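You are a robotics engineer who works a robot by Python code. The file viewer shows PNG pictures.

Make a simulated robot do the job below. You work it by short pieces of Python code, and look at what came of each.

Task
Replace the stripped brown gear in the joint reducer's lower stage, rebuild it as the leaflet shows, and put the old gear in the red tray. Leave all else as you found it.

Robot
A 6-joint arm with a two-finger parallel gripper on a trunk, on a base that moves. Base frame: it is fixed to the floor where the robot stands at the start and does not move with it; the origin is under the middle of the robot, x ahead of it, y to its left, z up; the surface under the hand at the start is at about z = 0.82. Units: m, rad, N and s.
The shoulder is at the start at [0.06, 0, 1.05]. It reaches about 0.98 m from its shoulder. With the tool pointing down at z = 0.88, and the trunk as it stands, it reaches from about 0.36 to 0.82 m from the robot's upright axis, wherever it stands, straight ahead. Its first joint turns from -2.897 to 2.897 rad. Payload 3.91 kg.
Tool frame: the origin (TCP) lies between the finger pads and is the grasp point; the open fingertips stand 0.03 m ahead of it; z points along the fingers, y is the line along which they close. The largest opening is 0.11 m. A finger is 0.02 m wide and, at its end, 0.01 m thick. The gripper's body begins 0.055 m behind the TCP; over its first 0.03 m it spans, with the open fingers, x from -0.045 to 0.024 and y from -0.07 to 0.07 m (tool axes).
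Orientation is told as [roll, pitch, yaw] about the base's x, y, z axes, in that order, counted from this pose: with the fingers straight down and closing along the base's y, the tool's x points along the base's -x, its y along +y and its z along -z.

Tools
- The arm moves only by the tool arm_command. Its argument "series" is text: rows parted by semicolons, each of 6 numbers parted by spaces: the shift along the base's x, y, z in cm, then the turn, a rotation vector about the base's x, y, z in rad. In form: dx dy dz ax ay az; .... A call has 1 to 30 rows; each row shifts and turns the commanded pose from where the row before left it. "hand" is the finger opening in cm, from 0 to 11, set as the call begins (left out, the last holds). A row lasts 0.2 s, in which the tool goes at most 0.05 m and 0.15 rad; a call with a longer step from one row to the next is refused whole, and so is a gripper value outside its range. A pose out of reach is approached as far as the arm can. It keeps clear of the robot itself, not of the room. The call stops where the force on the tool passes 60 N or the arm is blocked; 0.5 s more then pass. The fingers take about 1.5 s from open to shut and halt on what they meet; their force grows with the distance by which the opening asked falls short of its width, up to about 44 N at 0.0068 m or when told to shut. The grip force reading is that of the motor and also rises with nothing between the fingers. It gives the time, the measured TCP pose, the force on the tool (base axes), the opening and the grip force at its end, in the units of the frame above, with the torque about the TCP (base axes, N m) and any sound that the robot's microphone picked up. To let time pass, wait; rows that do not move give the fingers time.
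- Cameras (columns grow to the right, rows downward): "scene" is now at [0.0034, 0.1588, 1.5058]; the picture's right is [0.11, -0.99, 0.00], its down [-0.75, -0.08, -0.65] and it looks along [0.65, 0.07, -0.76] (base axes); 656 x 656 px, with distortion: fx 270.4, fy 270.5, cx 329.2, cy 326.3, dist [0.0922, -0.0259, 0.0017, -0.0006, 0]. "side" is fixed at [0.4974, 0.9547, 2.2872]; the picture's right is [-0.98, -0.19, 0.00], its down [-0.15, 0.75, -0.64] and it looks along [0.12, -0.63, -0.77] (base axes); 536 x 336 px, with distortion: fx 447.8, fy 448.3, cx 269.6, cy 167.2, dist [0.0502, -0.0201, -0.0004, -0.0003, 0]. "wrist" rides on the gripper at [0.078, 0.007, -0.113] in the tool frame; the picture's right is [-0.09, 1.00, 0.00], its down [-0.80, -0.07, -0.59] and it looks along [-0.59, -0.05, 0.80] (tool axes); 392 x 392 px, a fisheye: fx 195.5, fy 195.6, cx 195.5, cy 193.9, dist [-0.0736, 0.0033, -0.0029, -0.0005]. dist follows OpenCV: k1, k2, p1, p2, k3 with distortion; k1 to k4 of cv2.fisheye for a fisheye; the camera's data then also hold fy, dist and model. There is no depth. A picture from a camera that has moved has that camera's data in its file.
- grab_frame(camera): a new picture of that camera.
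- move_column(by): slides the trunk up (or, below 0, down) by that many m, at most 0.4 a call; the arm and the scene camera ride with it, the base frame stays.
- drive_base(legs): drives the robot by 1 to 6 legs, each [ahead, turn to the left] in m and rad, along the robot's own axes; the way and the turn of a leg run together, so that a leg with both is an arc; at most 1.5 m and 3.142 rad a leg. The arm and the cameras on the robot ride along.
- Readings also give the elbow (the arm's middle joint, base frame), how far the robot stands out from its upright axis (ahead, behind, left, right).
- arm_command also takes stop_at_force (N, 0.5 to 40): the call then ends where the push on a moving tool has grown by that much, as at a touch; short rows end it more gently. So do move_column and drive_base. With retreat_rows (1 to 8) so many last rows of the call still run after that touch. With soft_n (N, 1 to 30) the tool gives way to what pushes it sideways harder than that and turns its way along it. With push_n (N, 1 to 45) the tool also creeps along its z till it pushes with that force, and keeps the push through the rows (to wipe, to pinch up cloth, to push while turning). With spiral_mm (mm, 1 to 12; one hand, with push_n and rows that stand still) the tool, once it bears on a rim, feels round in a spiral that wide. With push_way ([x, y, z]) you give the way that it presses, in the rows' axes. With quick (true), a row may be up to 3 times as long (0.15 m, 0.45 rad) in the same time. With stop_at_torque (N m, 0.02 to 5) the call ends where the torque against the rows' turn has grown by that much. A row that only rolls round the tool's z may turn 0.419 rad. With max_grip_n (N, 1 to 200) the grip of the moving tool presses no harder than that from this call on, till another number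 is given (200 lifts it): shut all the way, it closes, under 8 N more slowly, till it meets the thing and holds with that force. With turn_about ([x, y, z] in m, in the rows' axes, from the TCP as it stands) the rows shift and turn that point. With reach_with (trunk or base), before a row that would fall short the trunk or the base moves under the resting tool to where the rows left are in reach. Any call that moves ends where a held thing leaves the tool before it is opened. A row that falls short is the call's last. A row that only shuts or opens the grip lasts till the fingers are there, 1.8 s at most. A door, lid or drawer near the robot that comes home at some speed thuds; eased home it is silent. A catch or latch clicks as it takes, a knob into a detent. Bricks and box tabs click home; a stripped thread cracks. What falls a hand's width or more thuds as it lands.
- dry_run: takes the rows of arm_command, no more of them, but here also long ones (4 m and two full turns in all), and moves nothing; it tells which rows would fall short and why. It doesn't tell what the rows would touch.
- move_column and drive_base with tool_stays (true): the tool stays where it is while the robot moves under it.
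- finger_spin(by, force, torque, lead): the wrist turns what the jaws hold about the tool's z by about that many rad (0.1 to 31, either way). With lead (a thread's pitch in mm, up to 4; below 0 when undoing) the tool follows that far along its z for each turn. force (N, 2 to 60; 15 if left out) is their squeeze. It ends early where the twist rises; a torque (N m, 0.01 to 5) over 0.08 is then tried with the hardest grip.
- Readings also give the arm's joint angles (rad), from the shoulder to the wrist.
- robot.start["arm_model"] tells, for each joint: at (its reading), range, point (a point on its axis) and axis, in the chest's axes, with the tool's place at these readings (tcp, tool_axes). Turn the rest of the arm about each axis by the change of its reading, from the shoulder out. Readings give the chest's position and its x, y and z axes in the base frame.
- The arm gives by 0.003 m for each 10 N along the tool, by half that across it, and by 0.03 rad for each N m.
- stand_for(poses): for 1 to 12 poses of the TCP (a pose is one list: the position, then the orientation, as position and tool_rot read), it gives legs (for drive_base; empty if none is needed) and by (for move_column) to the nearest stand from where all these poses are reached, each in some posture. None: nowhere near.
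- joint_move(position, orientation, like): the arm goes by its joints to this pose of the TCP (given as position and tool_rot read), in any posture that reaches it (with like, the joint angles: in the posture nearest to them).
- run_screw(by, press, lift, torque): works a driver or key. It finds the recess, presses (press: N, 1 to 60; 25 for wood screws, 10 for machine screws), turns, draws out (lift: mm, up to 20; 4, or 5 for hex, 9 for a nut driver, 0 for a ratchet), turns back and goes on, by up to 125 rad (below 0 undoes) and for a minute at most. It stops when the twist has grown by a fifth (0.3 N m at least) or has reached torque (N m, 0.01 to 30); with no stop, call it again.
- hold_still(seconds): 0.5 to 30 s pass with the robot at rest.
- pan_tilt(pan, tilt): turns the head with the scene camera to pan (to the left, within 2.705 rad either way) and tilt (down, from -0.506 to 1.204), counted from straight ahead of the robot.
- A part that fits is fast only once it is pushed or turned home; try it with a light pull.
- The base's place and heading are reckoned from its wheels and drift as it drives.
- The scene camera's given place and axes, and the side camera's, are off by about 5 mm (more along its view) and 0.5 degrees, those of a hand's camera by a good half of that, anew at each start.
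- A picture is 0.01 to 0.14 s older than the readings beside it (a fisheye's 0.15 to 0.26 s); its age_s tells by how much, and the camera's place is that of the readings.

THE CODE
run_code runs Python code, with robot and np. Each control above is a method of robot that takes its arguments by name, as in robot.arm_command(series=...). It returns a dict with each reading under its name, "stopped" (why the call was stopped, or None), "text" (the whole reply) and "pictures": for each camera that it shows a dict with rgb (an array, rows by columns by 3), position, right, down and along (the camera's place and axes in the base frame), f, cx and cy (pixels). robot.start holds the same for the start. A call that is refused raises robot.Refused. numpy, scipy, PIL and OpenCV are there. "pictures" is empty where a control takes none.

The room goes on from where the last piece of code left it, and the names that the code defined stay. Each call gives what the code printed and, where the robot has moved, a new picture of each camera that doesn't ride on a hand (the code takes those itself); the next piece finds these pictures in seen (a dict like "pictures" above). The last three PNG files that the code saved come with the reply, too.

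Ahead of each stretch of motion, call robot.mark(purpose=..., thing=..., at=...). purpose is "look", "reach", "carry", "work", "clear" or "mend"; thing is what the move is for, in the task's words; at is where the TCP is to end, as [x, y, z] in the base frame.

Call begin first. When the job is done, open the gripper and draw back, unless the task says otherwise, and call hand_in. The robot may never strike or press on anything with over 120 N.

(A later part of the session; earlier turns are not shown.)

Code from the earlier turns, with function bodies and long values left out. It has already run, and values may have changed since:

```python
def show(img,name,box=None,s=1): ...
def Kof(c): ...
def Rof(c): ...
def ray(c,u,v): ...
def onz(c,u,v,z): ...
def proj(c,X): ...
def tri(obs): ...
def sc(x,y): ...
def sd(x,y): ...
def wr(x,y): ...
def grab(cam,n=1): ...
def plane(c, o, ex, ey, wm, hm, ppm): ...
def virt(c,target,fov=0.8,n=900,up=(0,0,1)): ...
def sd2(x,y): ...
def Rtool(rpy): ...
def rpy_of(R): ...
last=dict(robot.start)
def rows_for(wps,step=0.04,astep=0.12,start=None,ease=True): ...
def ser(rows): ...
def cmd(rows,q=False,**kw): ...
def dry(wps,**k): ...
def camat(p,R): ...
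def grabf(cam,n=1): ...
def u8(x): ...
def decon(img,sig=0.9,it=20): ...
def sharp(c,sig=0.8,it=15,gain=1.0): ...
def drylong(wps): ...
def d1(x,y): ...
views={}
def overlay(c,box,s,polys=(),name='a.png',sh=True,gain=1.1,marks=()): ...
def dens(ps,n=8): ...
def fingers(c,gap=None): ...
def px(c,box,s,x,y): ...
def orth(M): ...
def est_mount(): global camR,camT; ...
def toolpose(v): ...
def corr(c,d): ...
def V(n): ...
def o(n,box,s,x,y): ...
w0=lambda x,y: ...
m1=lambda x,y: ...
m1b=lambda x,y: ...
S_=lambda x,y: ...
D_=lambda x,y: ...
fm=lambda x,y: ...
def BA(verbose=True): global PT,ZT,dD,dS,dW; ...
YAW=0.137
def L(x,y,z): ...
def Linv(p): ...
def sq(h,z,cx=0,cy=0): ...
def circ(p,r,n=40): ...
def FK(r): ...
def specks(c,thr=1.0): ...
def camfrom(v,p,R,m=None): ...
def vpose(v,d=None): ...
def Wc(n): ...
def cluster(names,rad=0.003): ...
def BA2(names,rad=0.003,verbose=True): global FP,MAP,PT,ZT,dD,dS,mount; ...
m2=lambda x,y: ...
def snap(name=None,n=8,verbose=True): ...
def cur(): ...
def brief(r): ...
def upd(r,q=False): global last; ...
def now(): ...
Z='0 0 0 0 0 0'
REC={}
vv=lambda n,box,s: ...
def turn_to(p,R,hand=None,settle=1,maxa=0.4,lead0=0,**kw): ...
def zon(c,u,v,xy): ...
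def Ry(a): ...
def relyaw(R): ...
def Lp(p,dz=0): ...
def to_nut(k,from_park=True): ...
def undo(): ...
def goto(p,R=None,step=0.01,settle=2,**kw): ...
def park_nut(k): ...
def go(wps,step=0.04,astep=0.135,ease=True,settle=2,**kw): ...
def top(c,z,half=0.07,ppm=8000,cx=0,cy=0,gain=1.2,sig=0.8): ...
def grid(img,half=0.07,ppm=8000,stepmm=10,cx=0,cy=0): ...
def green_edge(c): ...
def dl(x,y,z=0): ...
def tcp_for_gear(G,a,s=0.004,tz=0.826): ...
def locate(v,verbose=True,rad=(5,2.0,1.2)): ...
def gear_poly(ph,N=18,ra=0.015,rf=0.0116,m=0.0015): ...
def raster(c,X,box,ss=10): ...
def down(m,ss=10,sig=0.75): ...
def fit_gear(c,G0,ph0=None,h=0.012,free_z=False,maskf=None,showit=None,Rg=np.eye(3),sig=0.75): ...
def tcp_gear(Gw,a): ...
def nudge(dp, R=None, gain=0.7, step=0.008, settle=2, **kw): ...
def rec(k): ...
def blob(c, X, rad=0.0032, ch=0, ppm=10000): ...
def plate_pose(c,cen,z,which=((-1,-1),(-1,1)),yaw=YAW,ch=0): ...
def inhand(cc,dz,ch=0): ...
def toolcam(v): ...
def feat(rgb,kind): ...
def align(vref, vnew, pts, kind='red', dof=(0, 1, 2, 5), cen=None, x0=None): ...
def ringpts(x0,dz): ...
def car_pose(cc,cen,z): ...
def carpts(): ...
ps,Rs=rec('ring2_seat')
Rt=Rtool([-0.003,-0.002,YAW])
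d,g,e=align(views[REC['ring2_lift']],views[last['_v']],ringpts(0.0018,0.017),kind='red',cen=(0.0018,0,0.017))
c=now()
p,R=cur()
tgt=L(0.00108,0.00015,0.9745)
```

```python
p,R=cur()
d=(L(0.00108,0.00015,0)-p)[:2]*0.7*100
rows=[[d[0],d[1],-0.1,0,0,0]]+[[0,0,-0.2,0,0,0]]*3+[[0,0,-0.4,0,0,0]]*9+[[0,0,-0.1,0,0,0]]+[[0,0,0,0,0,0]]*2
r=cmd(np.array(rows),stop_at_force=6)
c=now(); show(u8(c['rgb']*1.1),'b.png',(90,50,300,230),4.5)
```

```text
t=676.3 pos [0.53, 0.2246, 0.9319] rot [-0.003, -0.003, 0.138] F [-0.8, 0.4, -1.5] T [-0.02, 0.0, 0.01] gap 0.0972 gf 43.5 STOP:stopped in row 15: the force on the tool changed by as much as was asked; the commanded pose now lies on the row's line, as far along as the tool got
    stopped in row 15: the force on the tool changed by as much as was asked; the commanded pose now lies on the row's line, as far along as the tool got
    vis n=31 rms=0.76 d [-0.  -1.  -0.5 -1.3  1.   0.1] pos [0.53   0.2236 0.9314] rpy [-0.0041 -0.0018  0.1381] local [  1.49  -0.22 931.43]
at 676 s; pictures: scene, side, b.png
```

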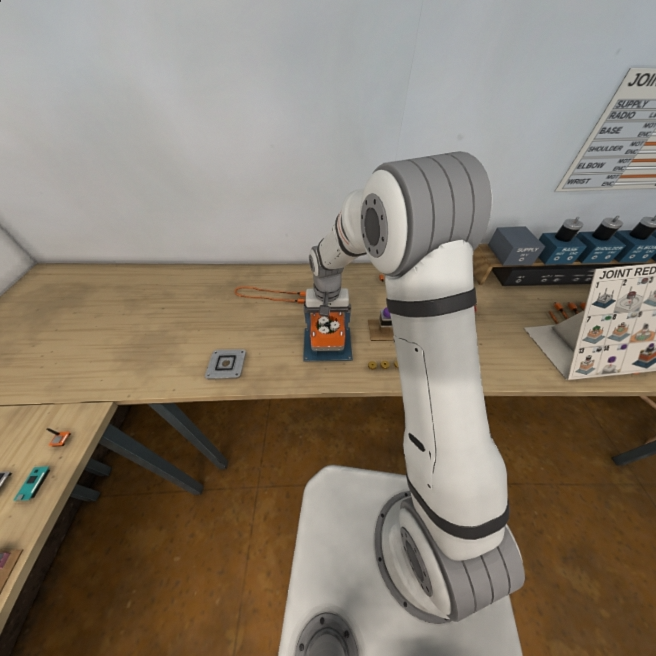

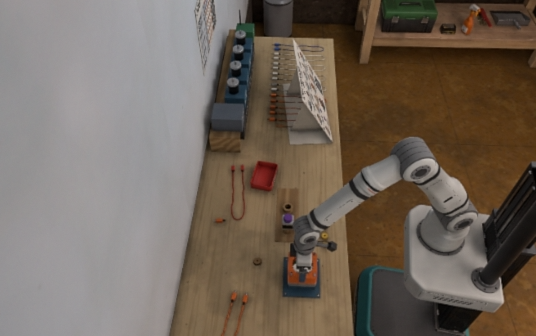

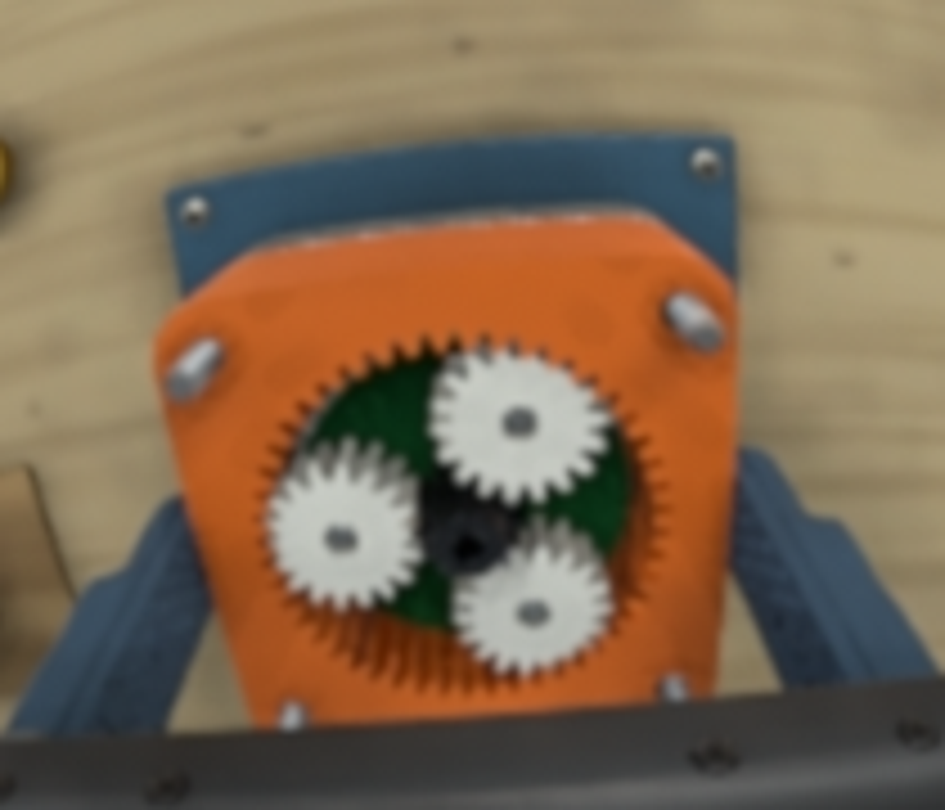

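```python
p,R=cur()
robot.mark(purpose='work',thing='press the upper ring home',at=(p-[0,0,0.0005]).tolist())
r=cmd('0 0 -0.1 0 0 0; 0 0 -0.1 0 0 0;'+Z+';'+Z,stop_at_force=10)
REC['ring2_reseated']=last['_v']
a=sharp(now(),0.8,12,1.1)['rgb']; b=sharp(views[REC['ring2_seat']],0.8,12,1.1)['rgb']
show(np.hstack([a[50:230,90:300],b[50:230,90:300]]),'b.png',None,4)
```

```text
t=677.2 pos [0.53, 0.2246, 0.9319] rot [-0.003, -0.003, 0.14] F [-1.8, 0.7, 5.6] T [-0.28, -0.32, -0.22] gap 0.0972 gf 43.8 
    mean force: [-1.12, 1.58, 4.91]
    vis n=32 rms=0.86 d [-0.1 -1.2 -0.5 -0.5 -0.2 -0.8] pos [0.5299 0.2234 0.9314] rpy [-0.0035 -0.0031  0.1392] local [  1.43  -0.38 931.42]
at 677 s; pictures: scene, side, b.png
```

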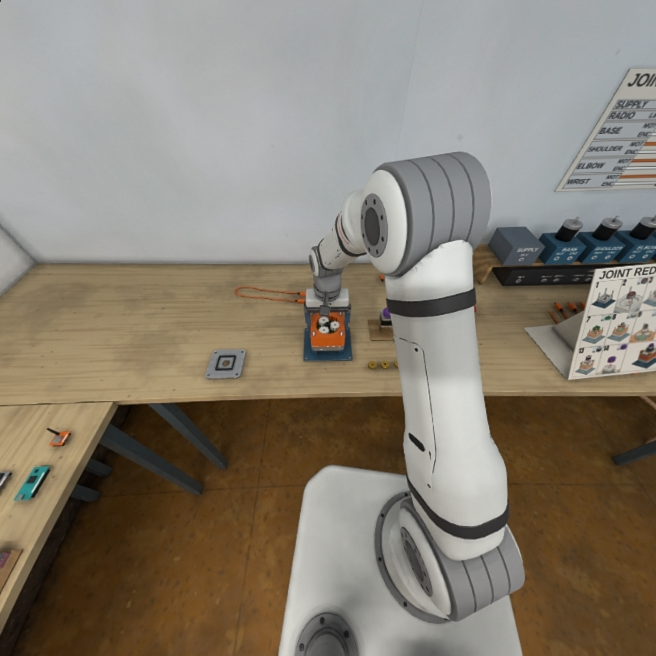

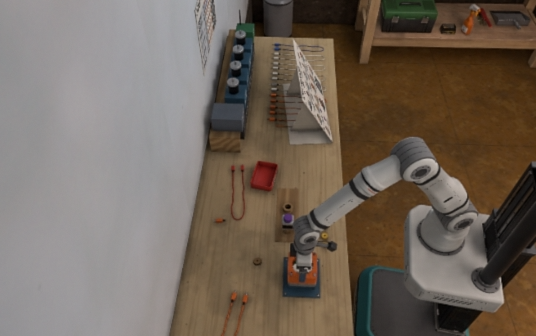

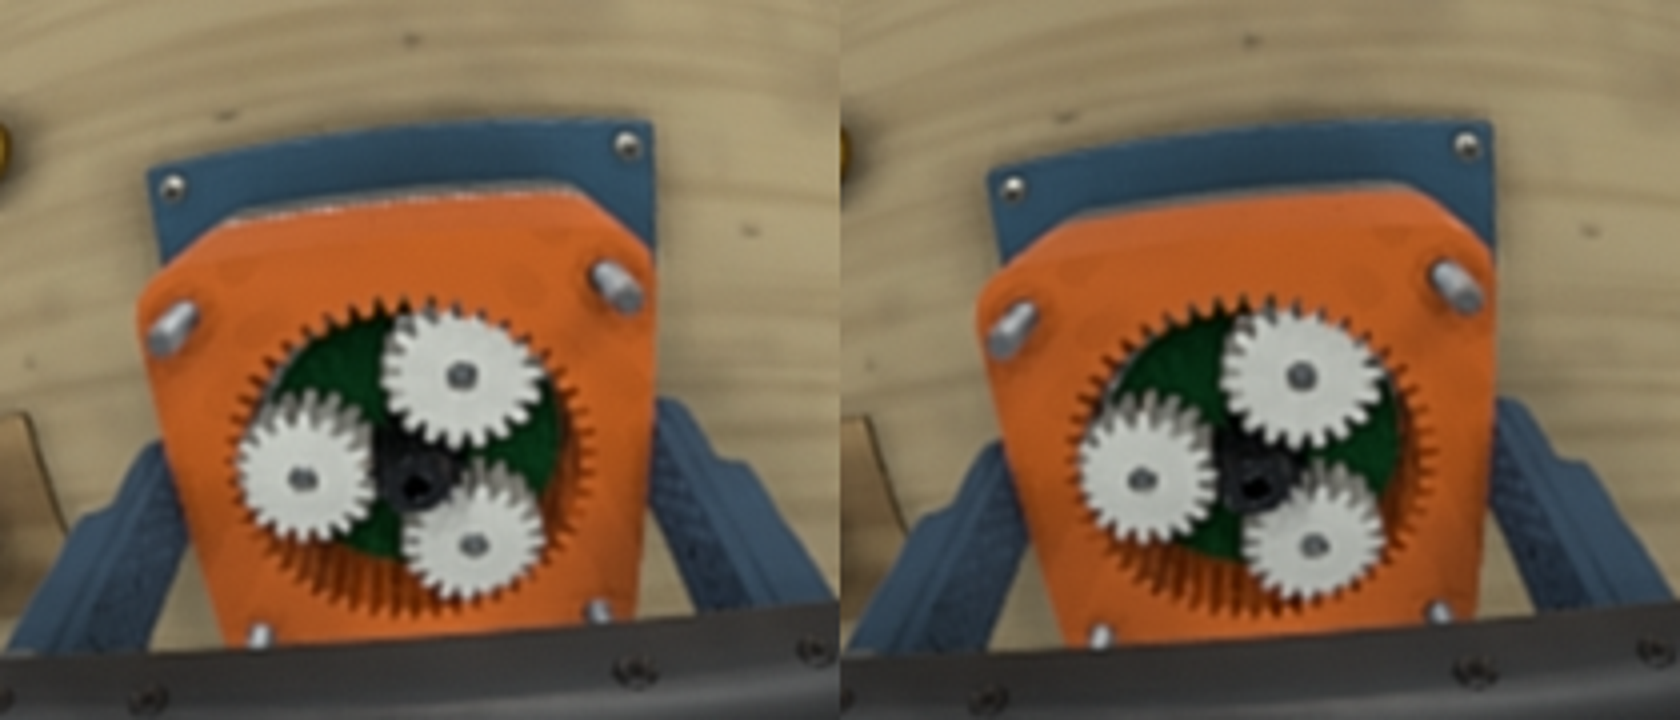

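```python
p,R=cur()
robot.mark(purpose='clear',thing='upper orange ring',at=L(0,0,0.972).tolist())
r=cmd('0 0 0.15 0 0 0;'+Z+';'+Z,hand=11)
REC['ring2_released']=last['_v']
pr,Rr=rec('cover_rest')
robot.mark(purpose='reach',thing='cover',at=pr.tolist())
p,R=cur()
Rt=Rtool([0.0,0.0,YAW])
r=go([(p+[0,0,0.04],R),(L(-0.008,0.04,0.985),Rt),(L(-0.05,0.22,0.96),Rt),(L(-0.0689,0.298,0.915),Rt),(L(-0.0689,0.2999,0.885),Rt)],step=0.04)
c=now(); show(u8(c['rgb']*1.1),'b.png',None,2.5)
X,th,s,rad=plate_pose(c,L(-0.0699,0.300,0),0.8270,which=((-1,-1),(-1,1),(1,1),(1,-1)))
print(Linv(X)*1000,th-YAW,s,rad)
X,th,s,rad=plate_pose(c,L(-0.0699,0.300,0),0.8270)
print(Linv(X)*1000,th-YAW,s,rad)
for k in ['cover_seat','cover_lift','cover_rest']:
    print(k,inhand(Wc(REC[k]),-0.025))
```

```text
t=678.2 pos [0.5302, 0.2224, 0.9296] rot [-0.003, -0.003, 0.138] F [-0.1, 0.3, 0.1] T [0.0, 0.0, -0.01] gap 0.11 gf 0.1 
    mean force: [-0.29, 1.01, 0.86]
    vis n=30 rms=0.57 d [ 0.2 -0.1  0.4 -1.1  0.   0.7] pos [0.5304 0.2223 0.93  ] rpy [-0.0041 -0.0028  0.1387] local [  1.71  -1.53 929.96]
t=680.9 pos [0.4195, 0.5148, 0.8852] rot [0.0, 0.004, 0.138] F [-0.6, -0.5, 0.8] T [-0.01, 0.03, 0.02] gap 0.11 gf 0.0 
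    mean force: [0.26, -0.12, -0.46]
    vis n=7 rms=0.59 d [-0.2 -0.4  0.8 -1.4 -0.7  0.1] pos [0.4193 0.5144 0.886 ] rpy [-0.0015  0.0035  0.1381] local [-68.42 303.03 886.01]
[-69.8827 300.5141 827.    ] 0.0009811107611082948 1.001216833439963 0.0028503436397164985
[-69.8943 300.5657 827.    ] 0.003369947454890554 1.0016479254068844 0.002836042847306121
cover_seat (array([-0.0014,  0.0001,  0.025 ]), np.float64(0.0330356765726707), np.float64(0.9212349958109297))
cover_lift (array([0.001 , 0.0002, 0.025 ]), np.float64(0.003538151310893467), np.float64(1.0065625361842372))
cover_rest (array([0.0009, 0.0003, 0.025 ]), np.float64(0.0042636658597337285), np.float64(1.000770561068006))
at 681 s; pictures: scene, side, b.png
```

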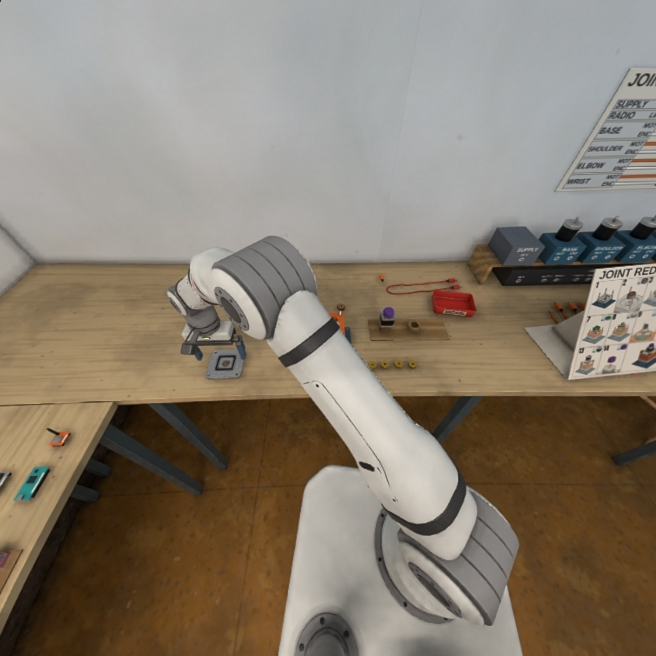

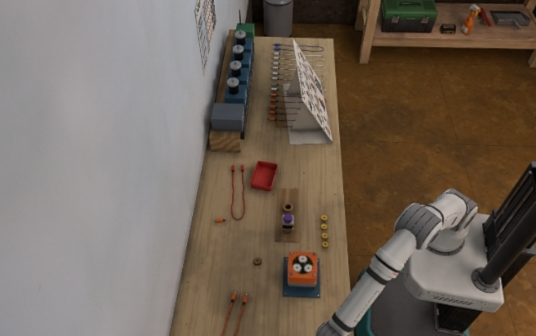

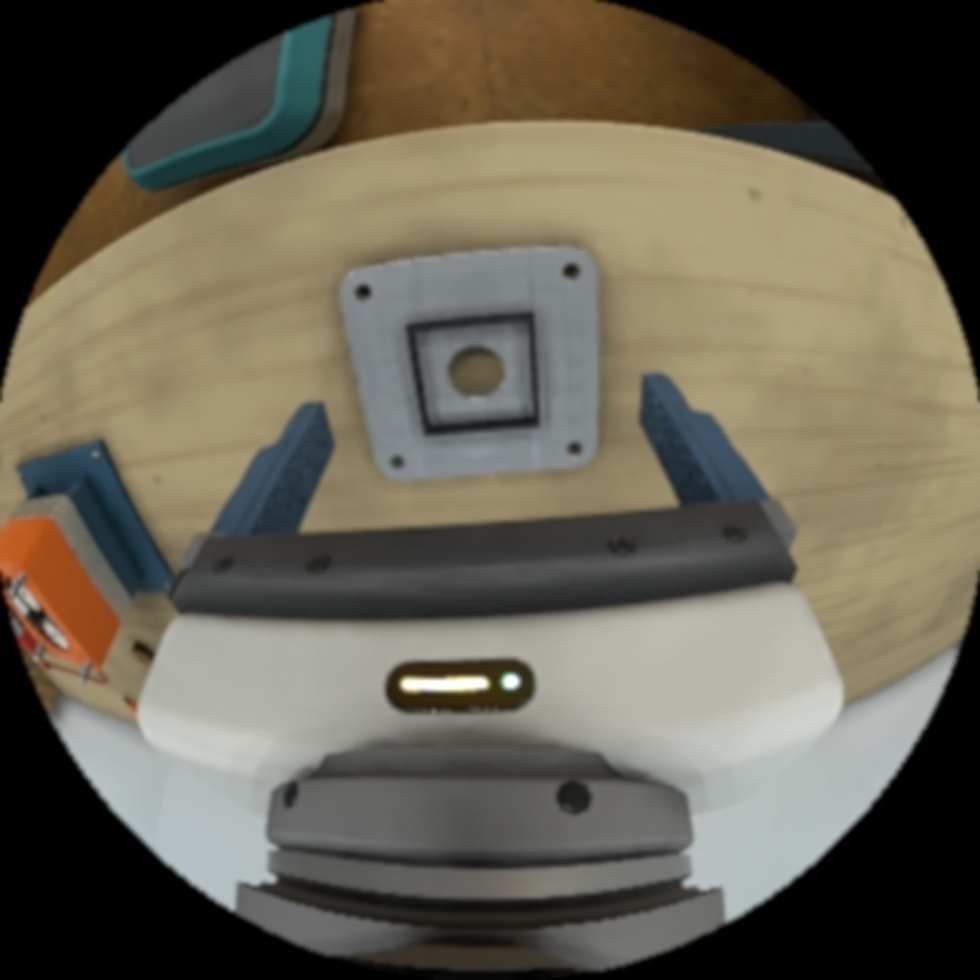

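```python
p,R=cur()
tgt=L(-0.0689,0.3003,0.8526)
r=nudge(tgt-p,Rtool([0.001,0.0,YAW+0.0005]),gain=0.85,step=0.012)
c=now()
print(inhand(c,0.8272-c['tcp'][2]))
```

```text
t=682.0 pos [0.4182, 0.5109, 0.852] rot [0.002, -0.004, 0.137] F [-0.4, -0.8, 0.0] T [0.01, -0.01, 0.0] gap 0.11 gf 0.0 
    mean force: [0.08, 0.56, 0.09]
    vis n=5 rms=0.76 d [ 1.1 -0.6  1.  -0.1  0.2  1.9] pos [0.4193 0.5103 0.853 ] rpy [ 0.0019 -0.0038  0.1389] local [-68.94 298.98 853.05]
(array([0.0008, 0.0011, 0.0258]), np.float64(0.0026425419458011024), np.float64(1.0022787091893364))
at 682 s; pictures: scene, side
```

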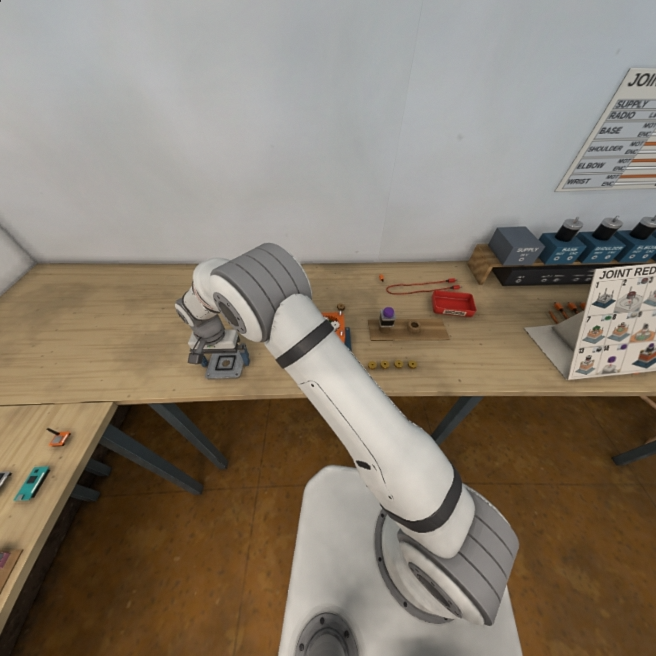

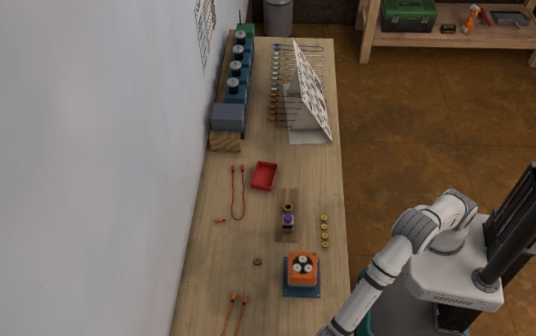

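```python
r=cmd(ser(np.array([list(dl(0,0.0004,-0.0005))+[0,0,0],[0]*6,[0]*6])),hand=0)
def covpts(x0,dz):
    a=np.arange(-0.052,0.0521,0.0008); X,Y=np.meshgrid(a,a); mm=(np.abs(X)<0.0475)&(np.abs(Y)<0.046)&(np.hypot(X,Y)>0.016)
    return np.c_[X[mm]+x0,Y[mm],np.full(mm.sum(),dz)]
d,g,e=align(views[REC['cover_rest']],views[last['_v']],covpts(0.001,0.025),kind='gray',cen=(0.001,0,0.025)); print(np.round(d*1000,2),g,e)
print(inhand(now(),-0.025))
```

```text
t=683.2 pos [0.4184, 0.5112, 0.8519] rot [0.003, -0.006, 0.137] F [1.2, 0.4, 0.5] T [-0.15, 0.04, 0.07] gap 0.0976 gf 43.6 
    mean force: [0.02, -0.26, 0.91]
    vis n=5 rms=0.64 d [ 0.9 -0.   0.9 -0.6 -0.2  2.3] pos [0.4193 0.5112 0.8528] rpy [ 0.0024 -0.0061  0.1393] local [-68.86 299.8  852.77]
[0.09 0.01 0.65 0.   0.   3.07] 0.9882495391718041 0.02032418430858621
(array([0.0011, 0.0004, 0.025 ]), np.float64(0.0018240962482874434), np.float64(0.9964405765637733))
at 683 s; pictures: scene, side
```

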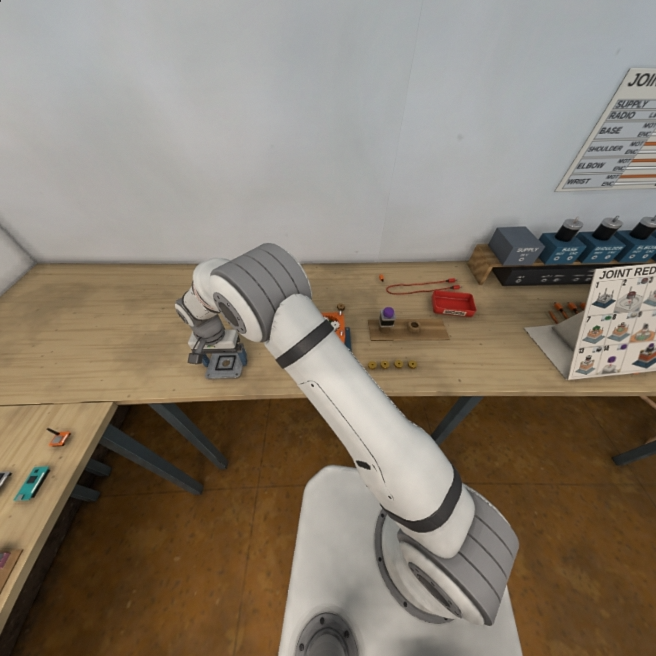

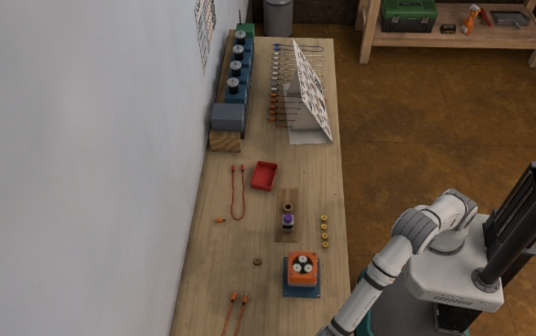

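```python
p,R=cur()
ps,Rs=rec('cover_seat')
robot.mark(purpose='carry',thing='cover onto the studs',at=ps.tolist())
Rt=Rtool([0.002,-0.004,YAW+0.0018])
r=go([(p+[0,0,0.03],R),(L(-0.06,0.26,0.935),Rt),(L(-0.028,0.115,0.985),Rt),(L(0.0,0.008,0.988),Rt),(L(0.0005,0.0,0.973),Rt)],step=0.035)
d,g,e=align(views[REC['cover_lift']],views[last['_v']],covpts(0.001,0.025),kind='gray',cen=(0.001,0,0.025)); print(np.round(d*1000,2),g,e)
print(inhand(now(),-0.0256))
a=sharp(now(),0.8,12,1.1)['rgb']; b=sharp(views[REC['cover_lift']],0.8,12,1.1)['rgb']
show(np.hstack([a[50:230,90:300],b[50:230,90:300]]),'b.png',None,4)
```

```text
t=686.1 pos [0.5299, 0.2235, 0.9719] rot [0.002, -0.004, 0.137] F [-0.1, 0.1, -2.1] T [0.0, -0.02, -0.02] gap 0.0976 gf 43.9 
    mean force: [0.65, -0.09, -1.74]
    vis n=38 rms=0.63 d [ 0.4  0.7  0.5 -1.5  0.9  1.8] pos [0.5303 0.2242 0.9724] rpy [ 0.0006 -0.0029  0.1389] local [  1.88   0.32 972.42]
[0.04 0.01 0.66 0.   0.   2.39] 0.9757344962230061 0.017922916064850018
(array([0.001 , 0.0003, 0.0256]), np.float64(0.00034458032915699044), np.float64(1.0071644963622894))
at 686 s; pictures: scene, side, b.png
```

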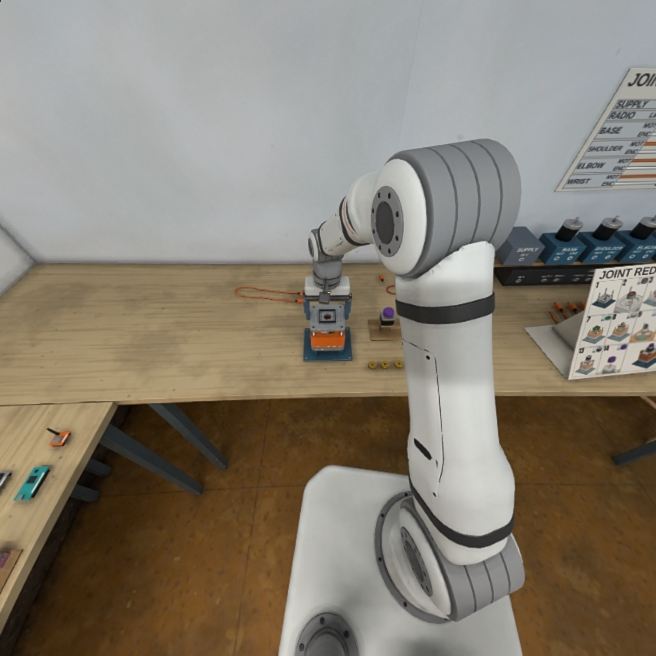

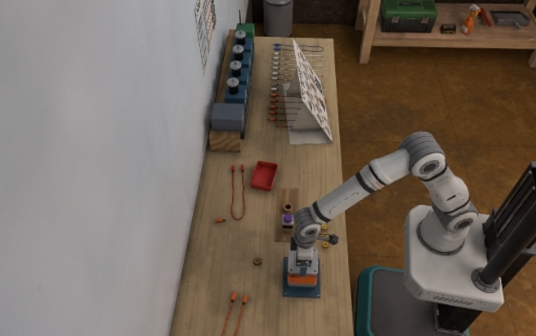

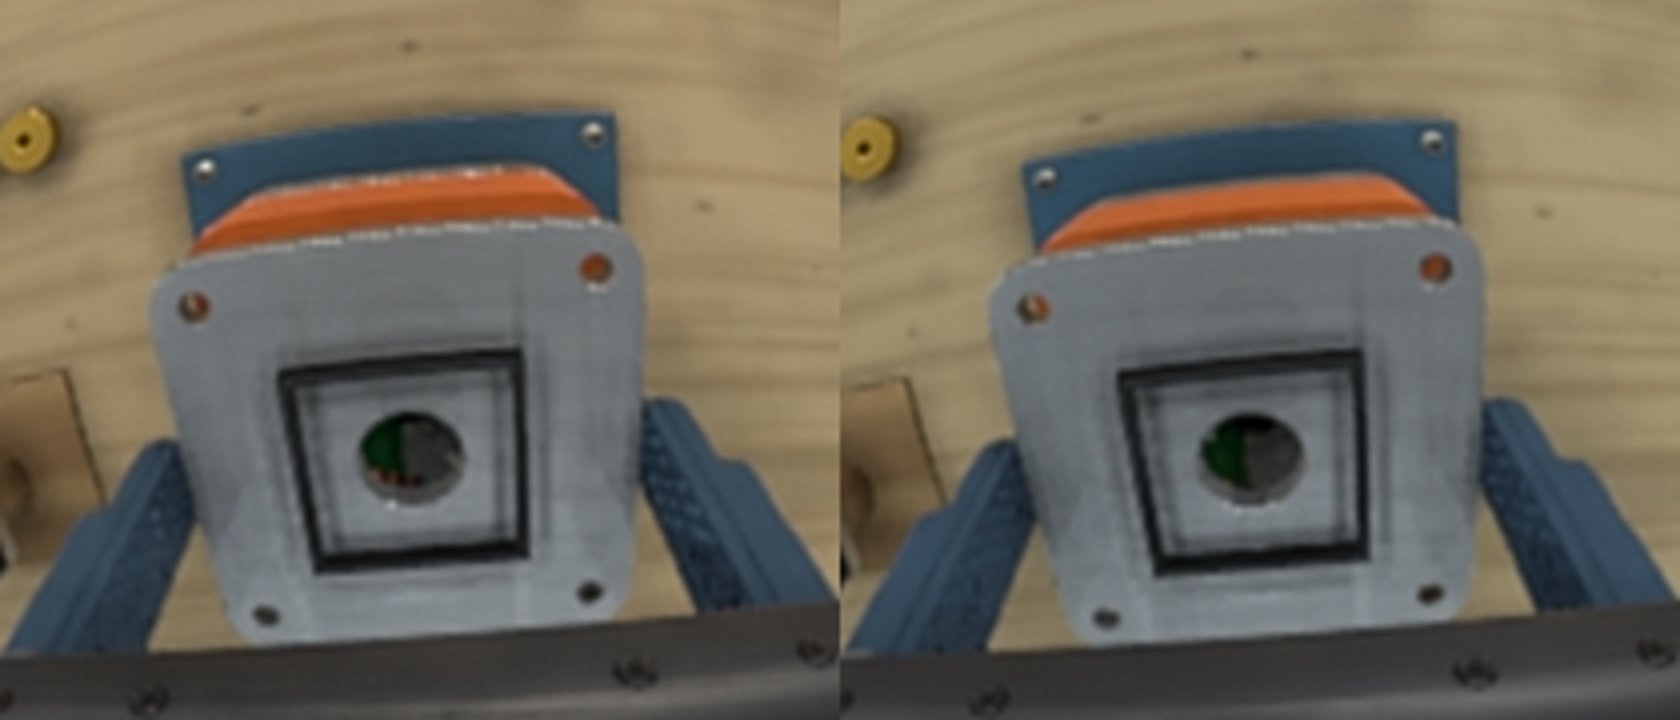

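```python
p,R=cur()
tgt=L(0.00045,0.0,0.9675)
r=nudge(tgt-p,None,gain=0.6)
```

```text
t=686.9 pos [0.5303, 0.2237, 0.9673] rot [0.002, -0.006, 0.137] F [0.0, 0.1, -1.2] T [-0.01, 0.03, 0.02] gap 0.0976 gf 43.8 
    mean force: [0.08, 0.08, -2.18]
    vis n=42 rms=0.81 d [-0.6  0.5 -0.1 -0.8  1.9  1. ] pos [0.5297 0.2242 0.9672] rpy [ 0.0014 -0.004   0.138 ] local [  1.24   0.42 967.16]
at 687 s; pictures: scene, side
```

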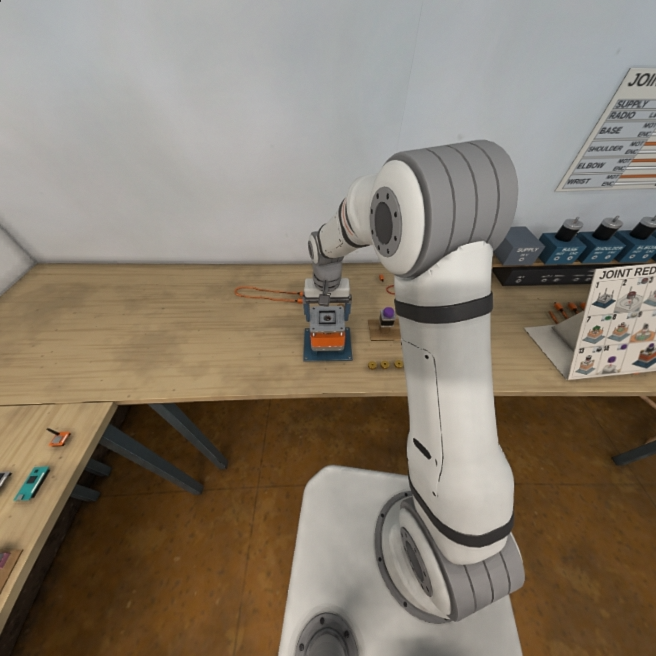

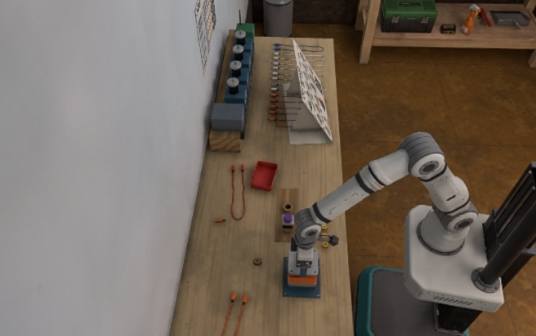

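```python
p,R=cur()
d=(L(0.00045,0.0,0)-p)[:2]*0.75*100
rows=[[d[0],d[1],-0.08,0,0,0]]+[[0,0,-0.15,0,0,0]]*4+[[0,0,-0.3,0,0,0]]*4+[[0,0,-0.1,0,0,0]]*2+[[0,0,0,0,0,0]]*2
r=cmd(np.array(rows),stop_at_force=5)
a=sharp(now(),0.8,12,1.1)['rgb']; b=sharp(views[REC['cover_seat']],0.8,12,1.1)['rgb']
show(np.hstack([a[50:230,90:300],b[50:230,90:300]]),'b.png',None,4)
```

```text
t=688.6 pos [0.5278, 0.2224, 0.9634] rot [0.002, -0.004, 0.137] F [-0.6, 0.5, -1.9] T [0.02, 0.0, 0.0] gap 0.0976 gf 43.9 STOP:stopped in row 6: the force on the tool changed by as much as was asked; the commanded pose now lies on the row's line, as far along as the tool got
    stopped in row 6: the force on the tool changed by as much as was asked; the commanded pose now lies on the row's line, as far along as the tool got
    vis n=40 rms=0.69 d [ 0.1 -0.1  0.4 -2.3  0.4  0.9] pos [0.5279 0.2223 0.9638] rpy [-0.0002 -0.0033  0.1379] local [ -0.79  -1.23 963.78]
at 689 s; pictures: scene, side, b.png
```

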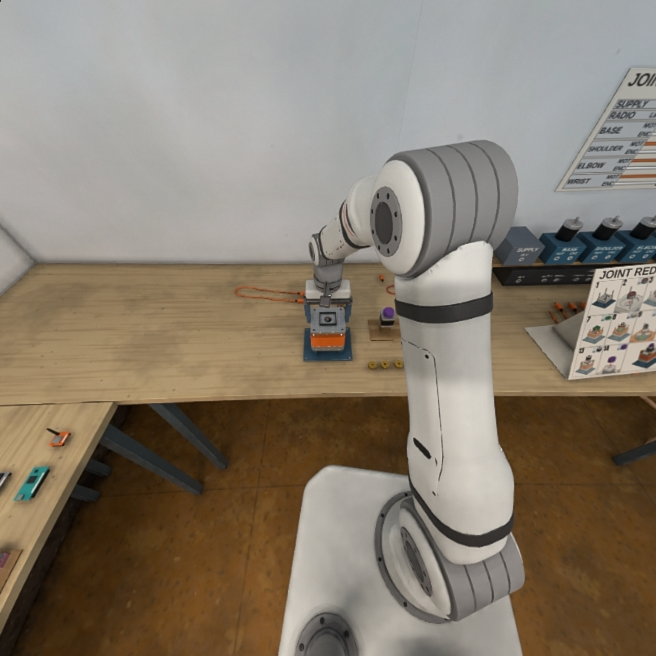

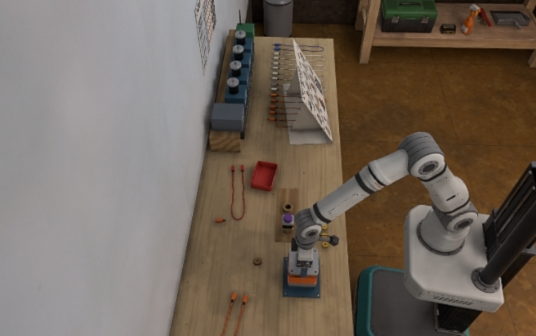

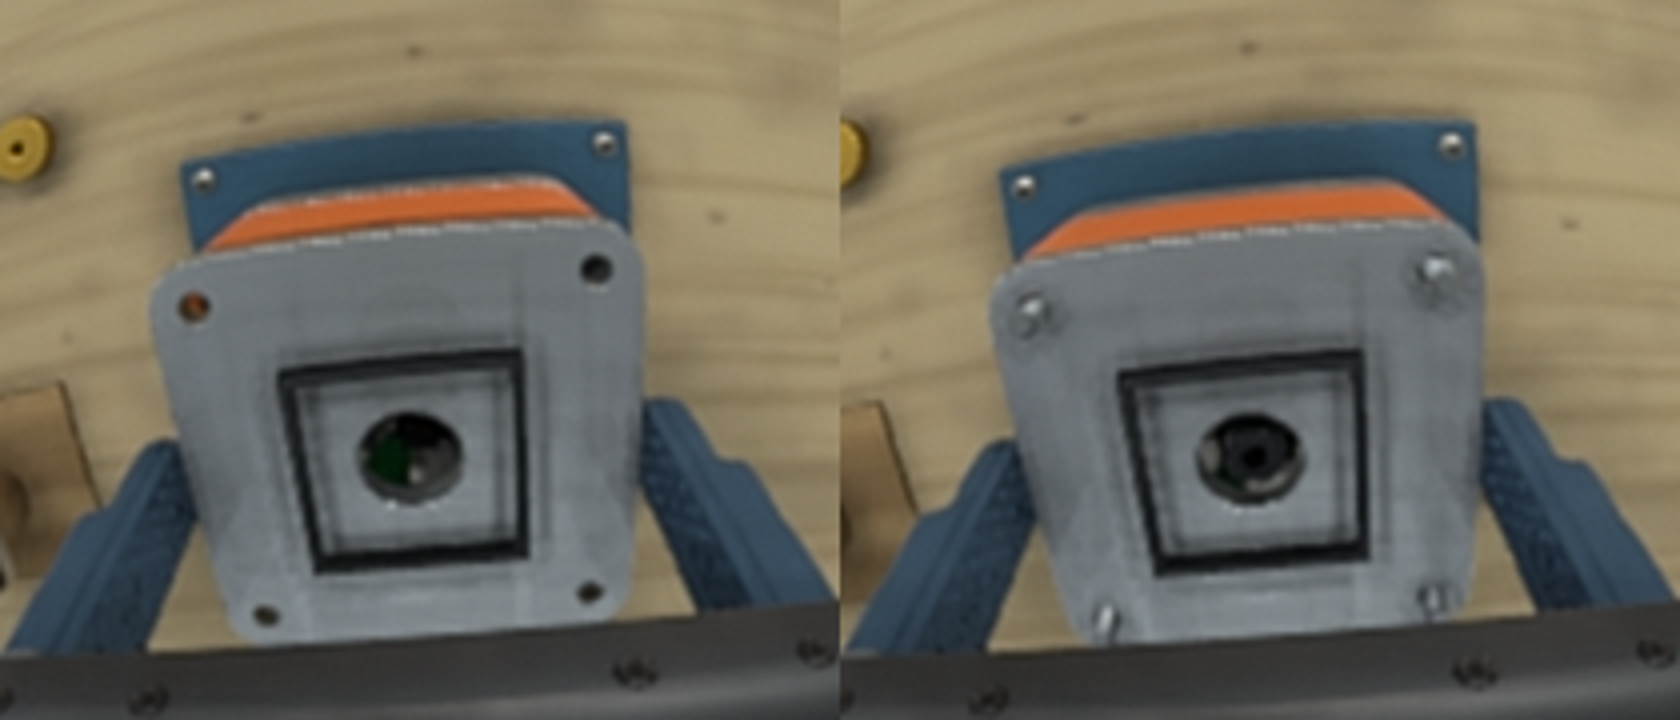

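```python
p,R=cur()
robot.mark(purpose='carry',thing='cover onto the studs',at=L(0.00045,0,0.947).tolist())
d=(L(0.00045,0.0,0)-p)[:2]*0.8*100
rows=[[d[0]/2,d[1]/2,0,0,0,0],[d[0]/2,d[1]/2,-0.03,0,0,0]]+[[0,0,-0.1,0,0,0]]*2+[[0,0,0,0,0,0]]*2
r=cmd(np.array(rows),stop_at_force=7)
```

```text
t=689.9 pos [0.528, 0.2243, 0.962] rot [0.002, -0.004, 0.137] F [0.2, -0.1, -1.3] T [-0.02, 0.0, -0.01] gap 0.0976 gf 43.7 
    mean force: [0.34, -0.01, -0.93]
    vis n=40 rms=0.57 d [ 0.6 -0.7  0.5 -1.9  0.2  1.5] pos [0.5286 0.2236 0.9625] rpy [ 0.0002 -0.0035  0.1385] local [  0.15  -0.05 962.47]
at 690 s; pictures: scene, side
```

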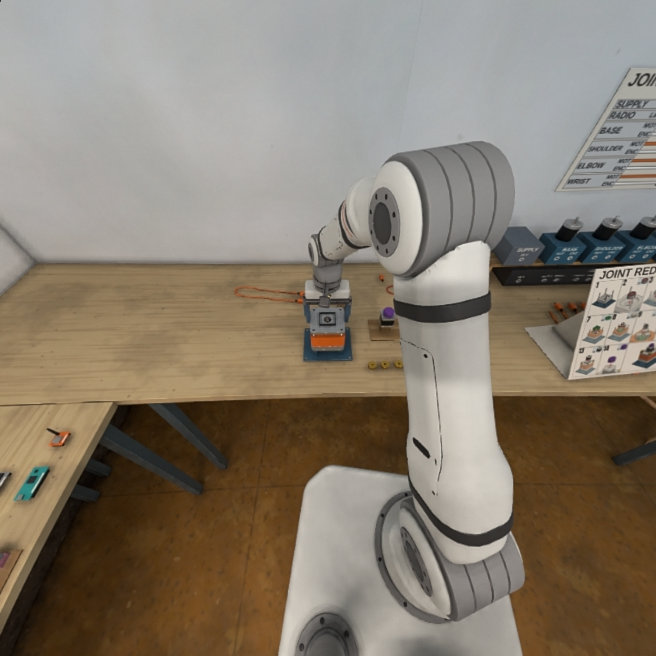

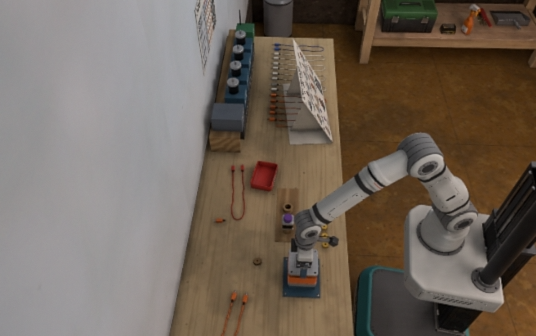

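```python
rows=[[0,0,-0.2,0,0,0]]*2+[[0,0,-0.3,0,0,0]]*3+[[0,0,-0.15,0,0,0]]*3+[[0,0,0,0,0,0]]*2
r=cmd(np.array(rows),stop_at_force=8)
REC['cover_reseated']=last['_v']
a=sharp(now(),0.8,12,1.1)['rgb']; b=sharp(views[REC['cover_seat']],0.8,12,1.1)['rgb']
show(np.hstack([a[50:230,90:300],b[50:230,90:300]]),'b.png',None,4)
```

```text
t=692.1 pos [0.5295, 0.223, 0.9463] rot [0.002, -0.004, 0.137] F [-0.7, -1.9, 5.9] T [0.18, 0.26, 0.03] gap 0.0976 gf 43.2 
    mean force: [-0.28, -0.04, 3.18]
    vis n=34 rms=0.89 d [-0.5  0.4  0.6 -1.9  0.8  0.3] pos [0.529  0.2234 0.9469] rpy [ 0.0003 -0.003   0.1373] local [  0.46  -0.3  946.91]
at 692 s; pictures: scene, side, b.png
```

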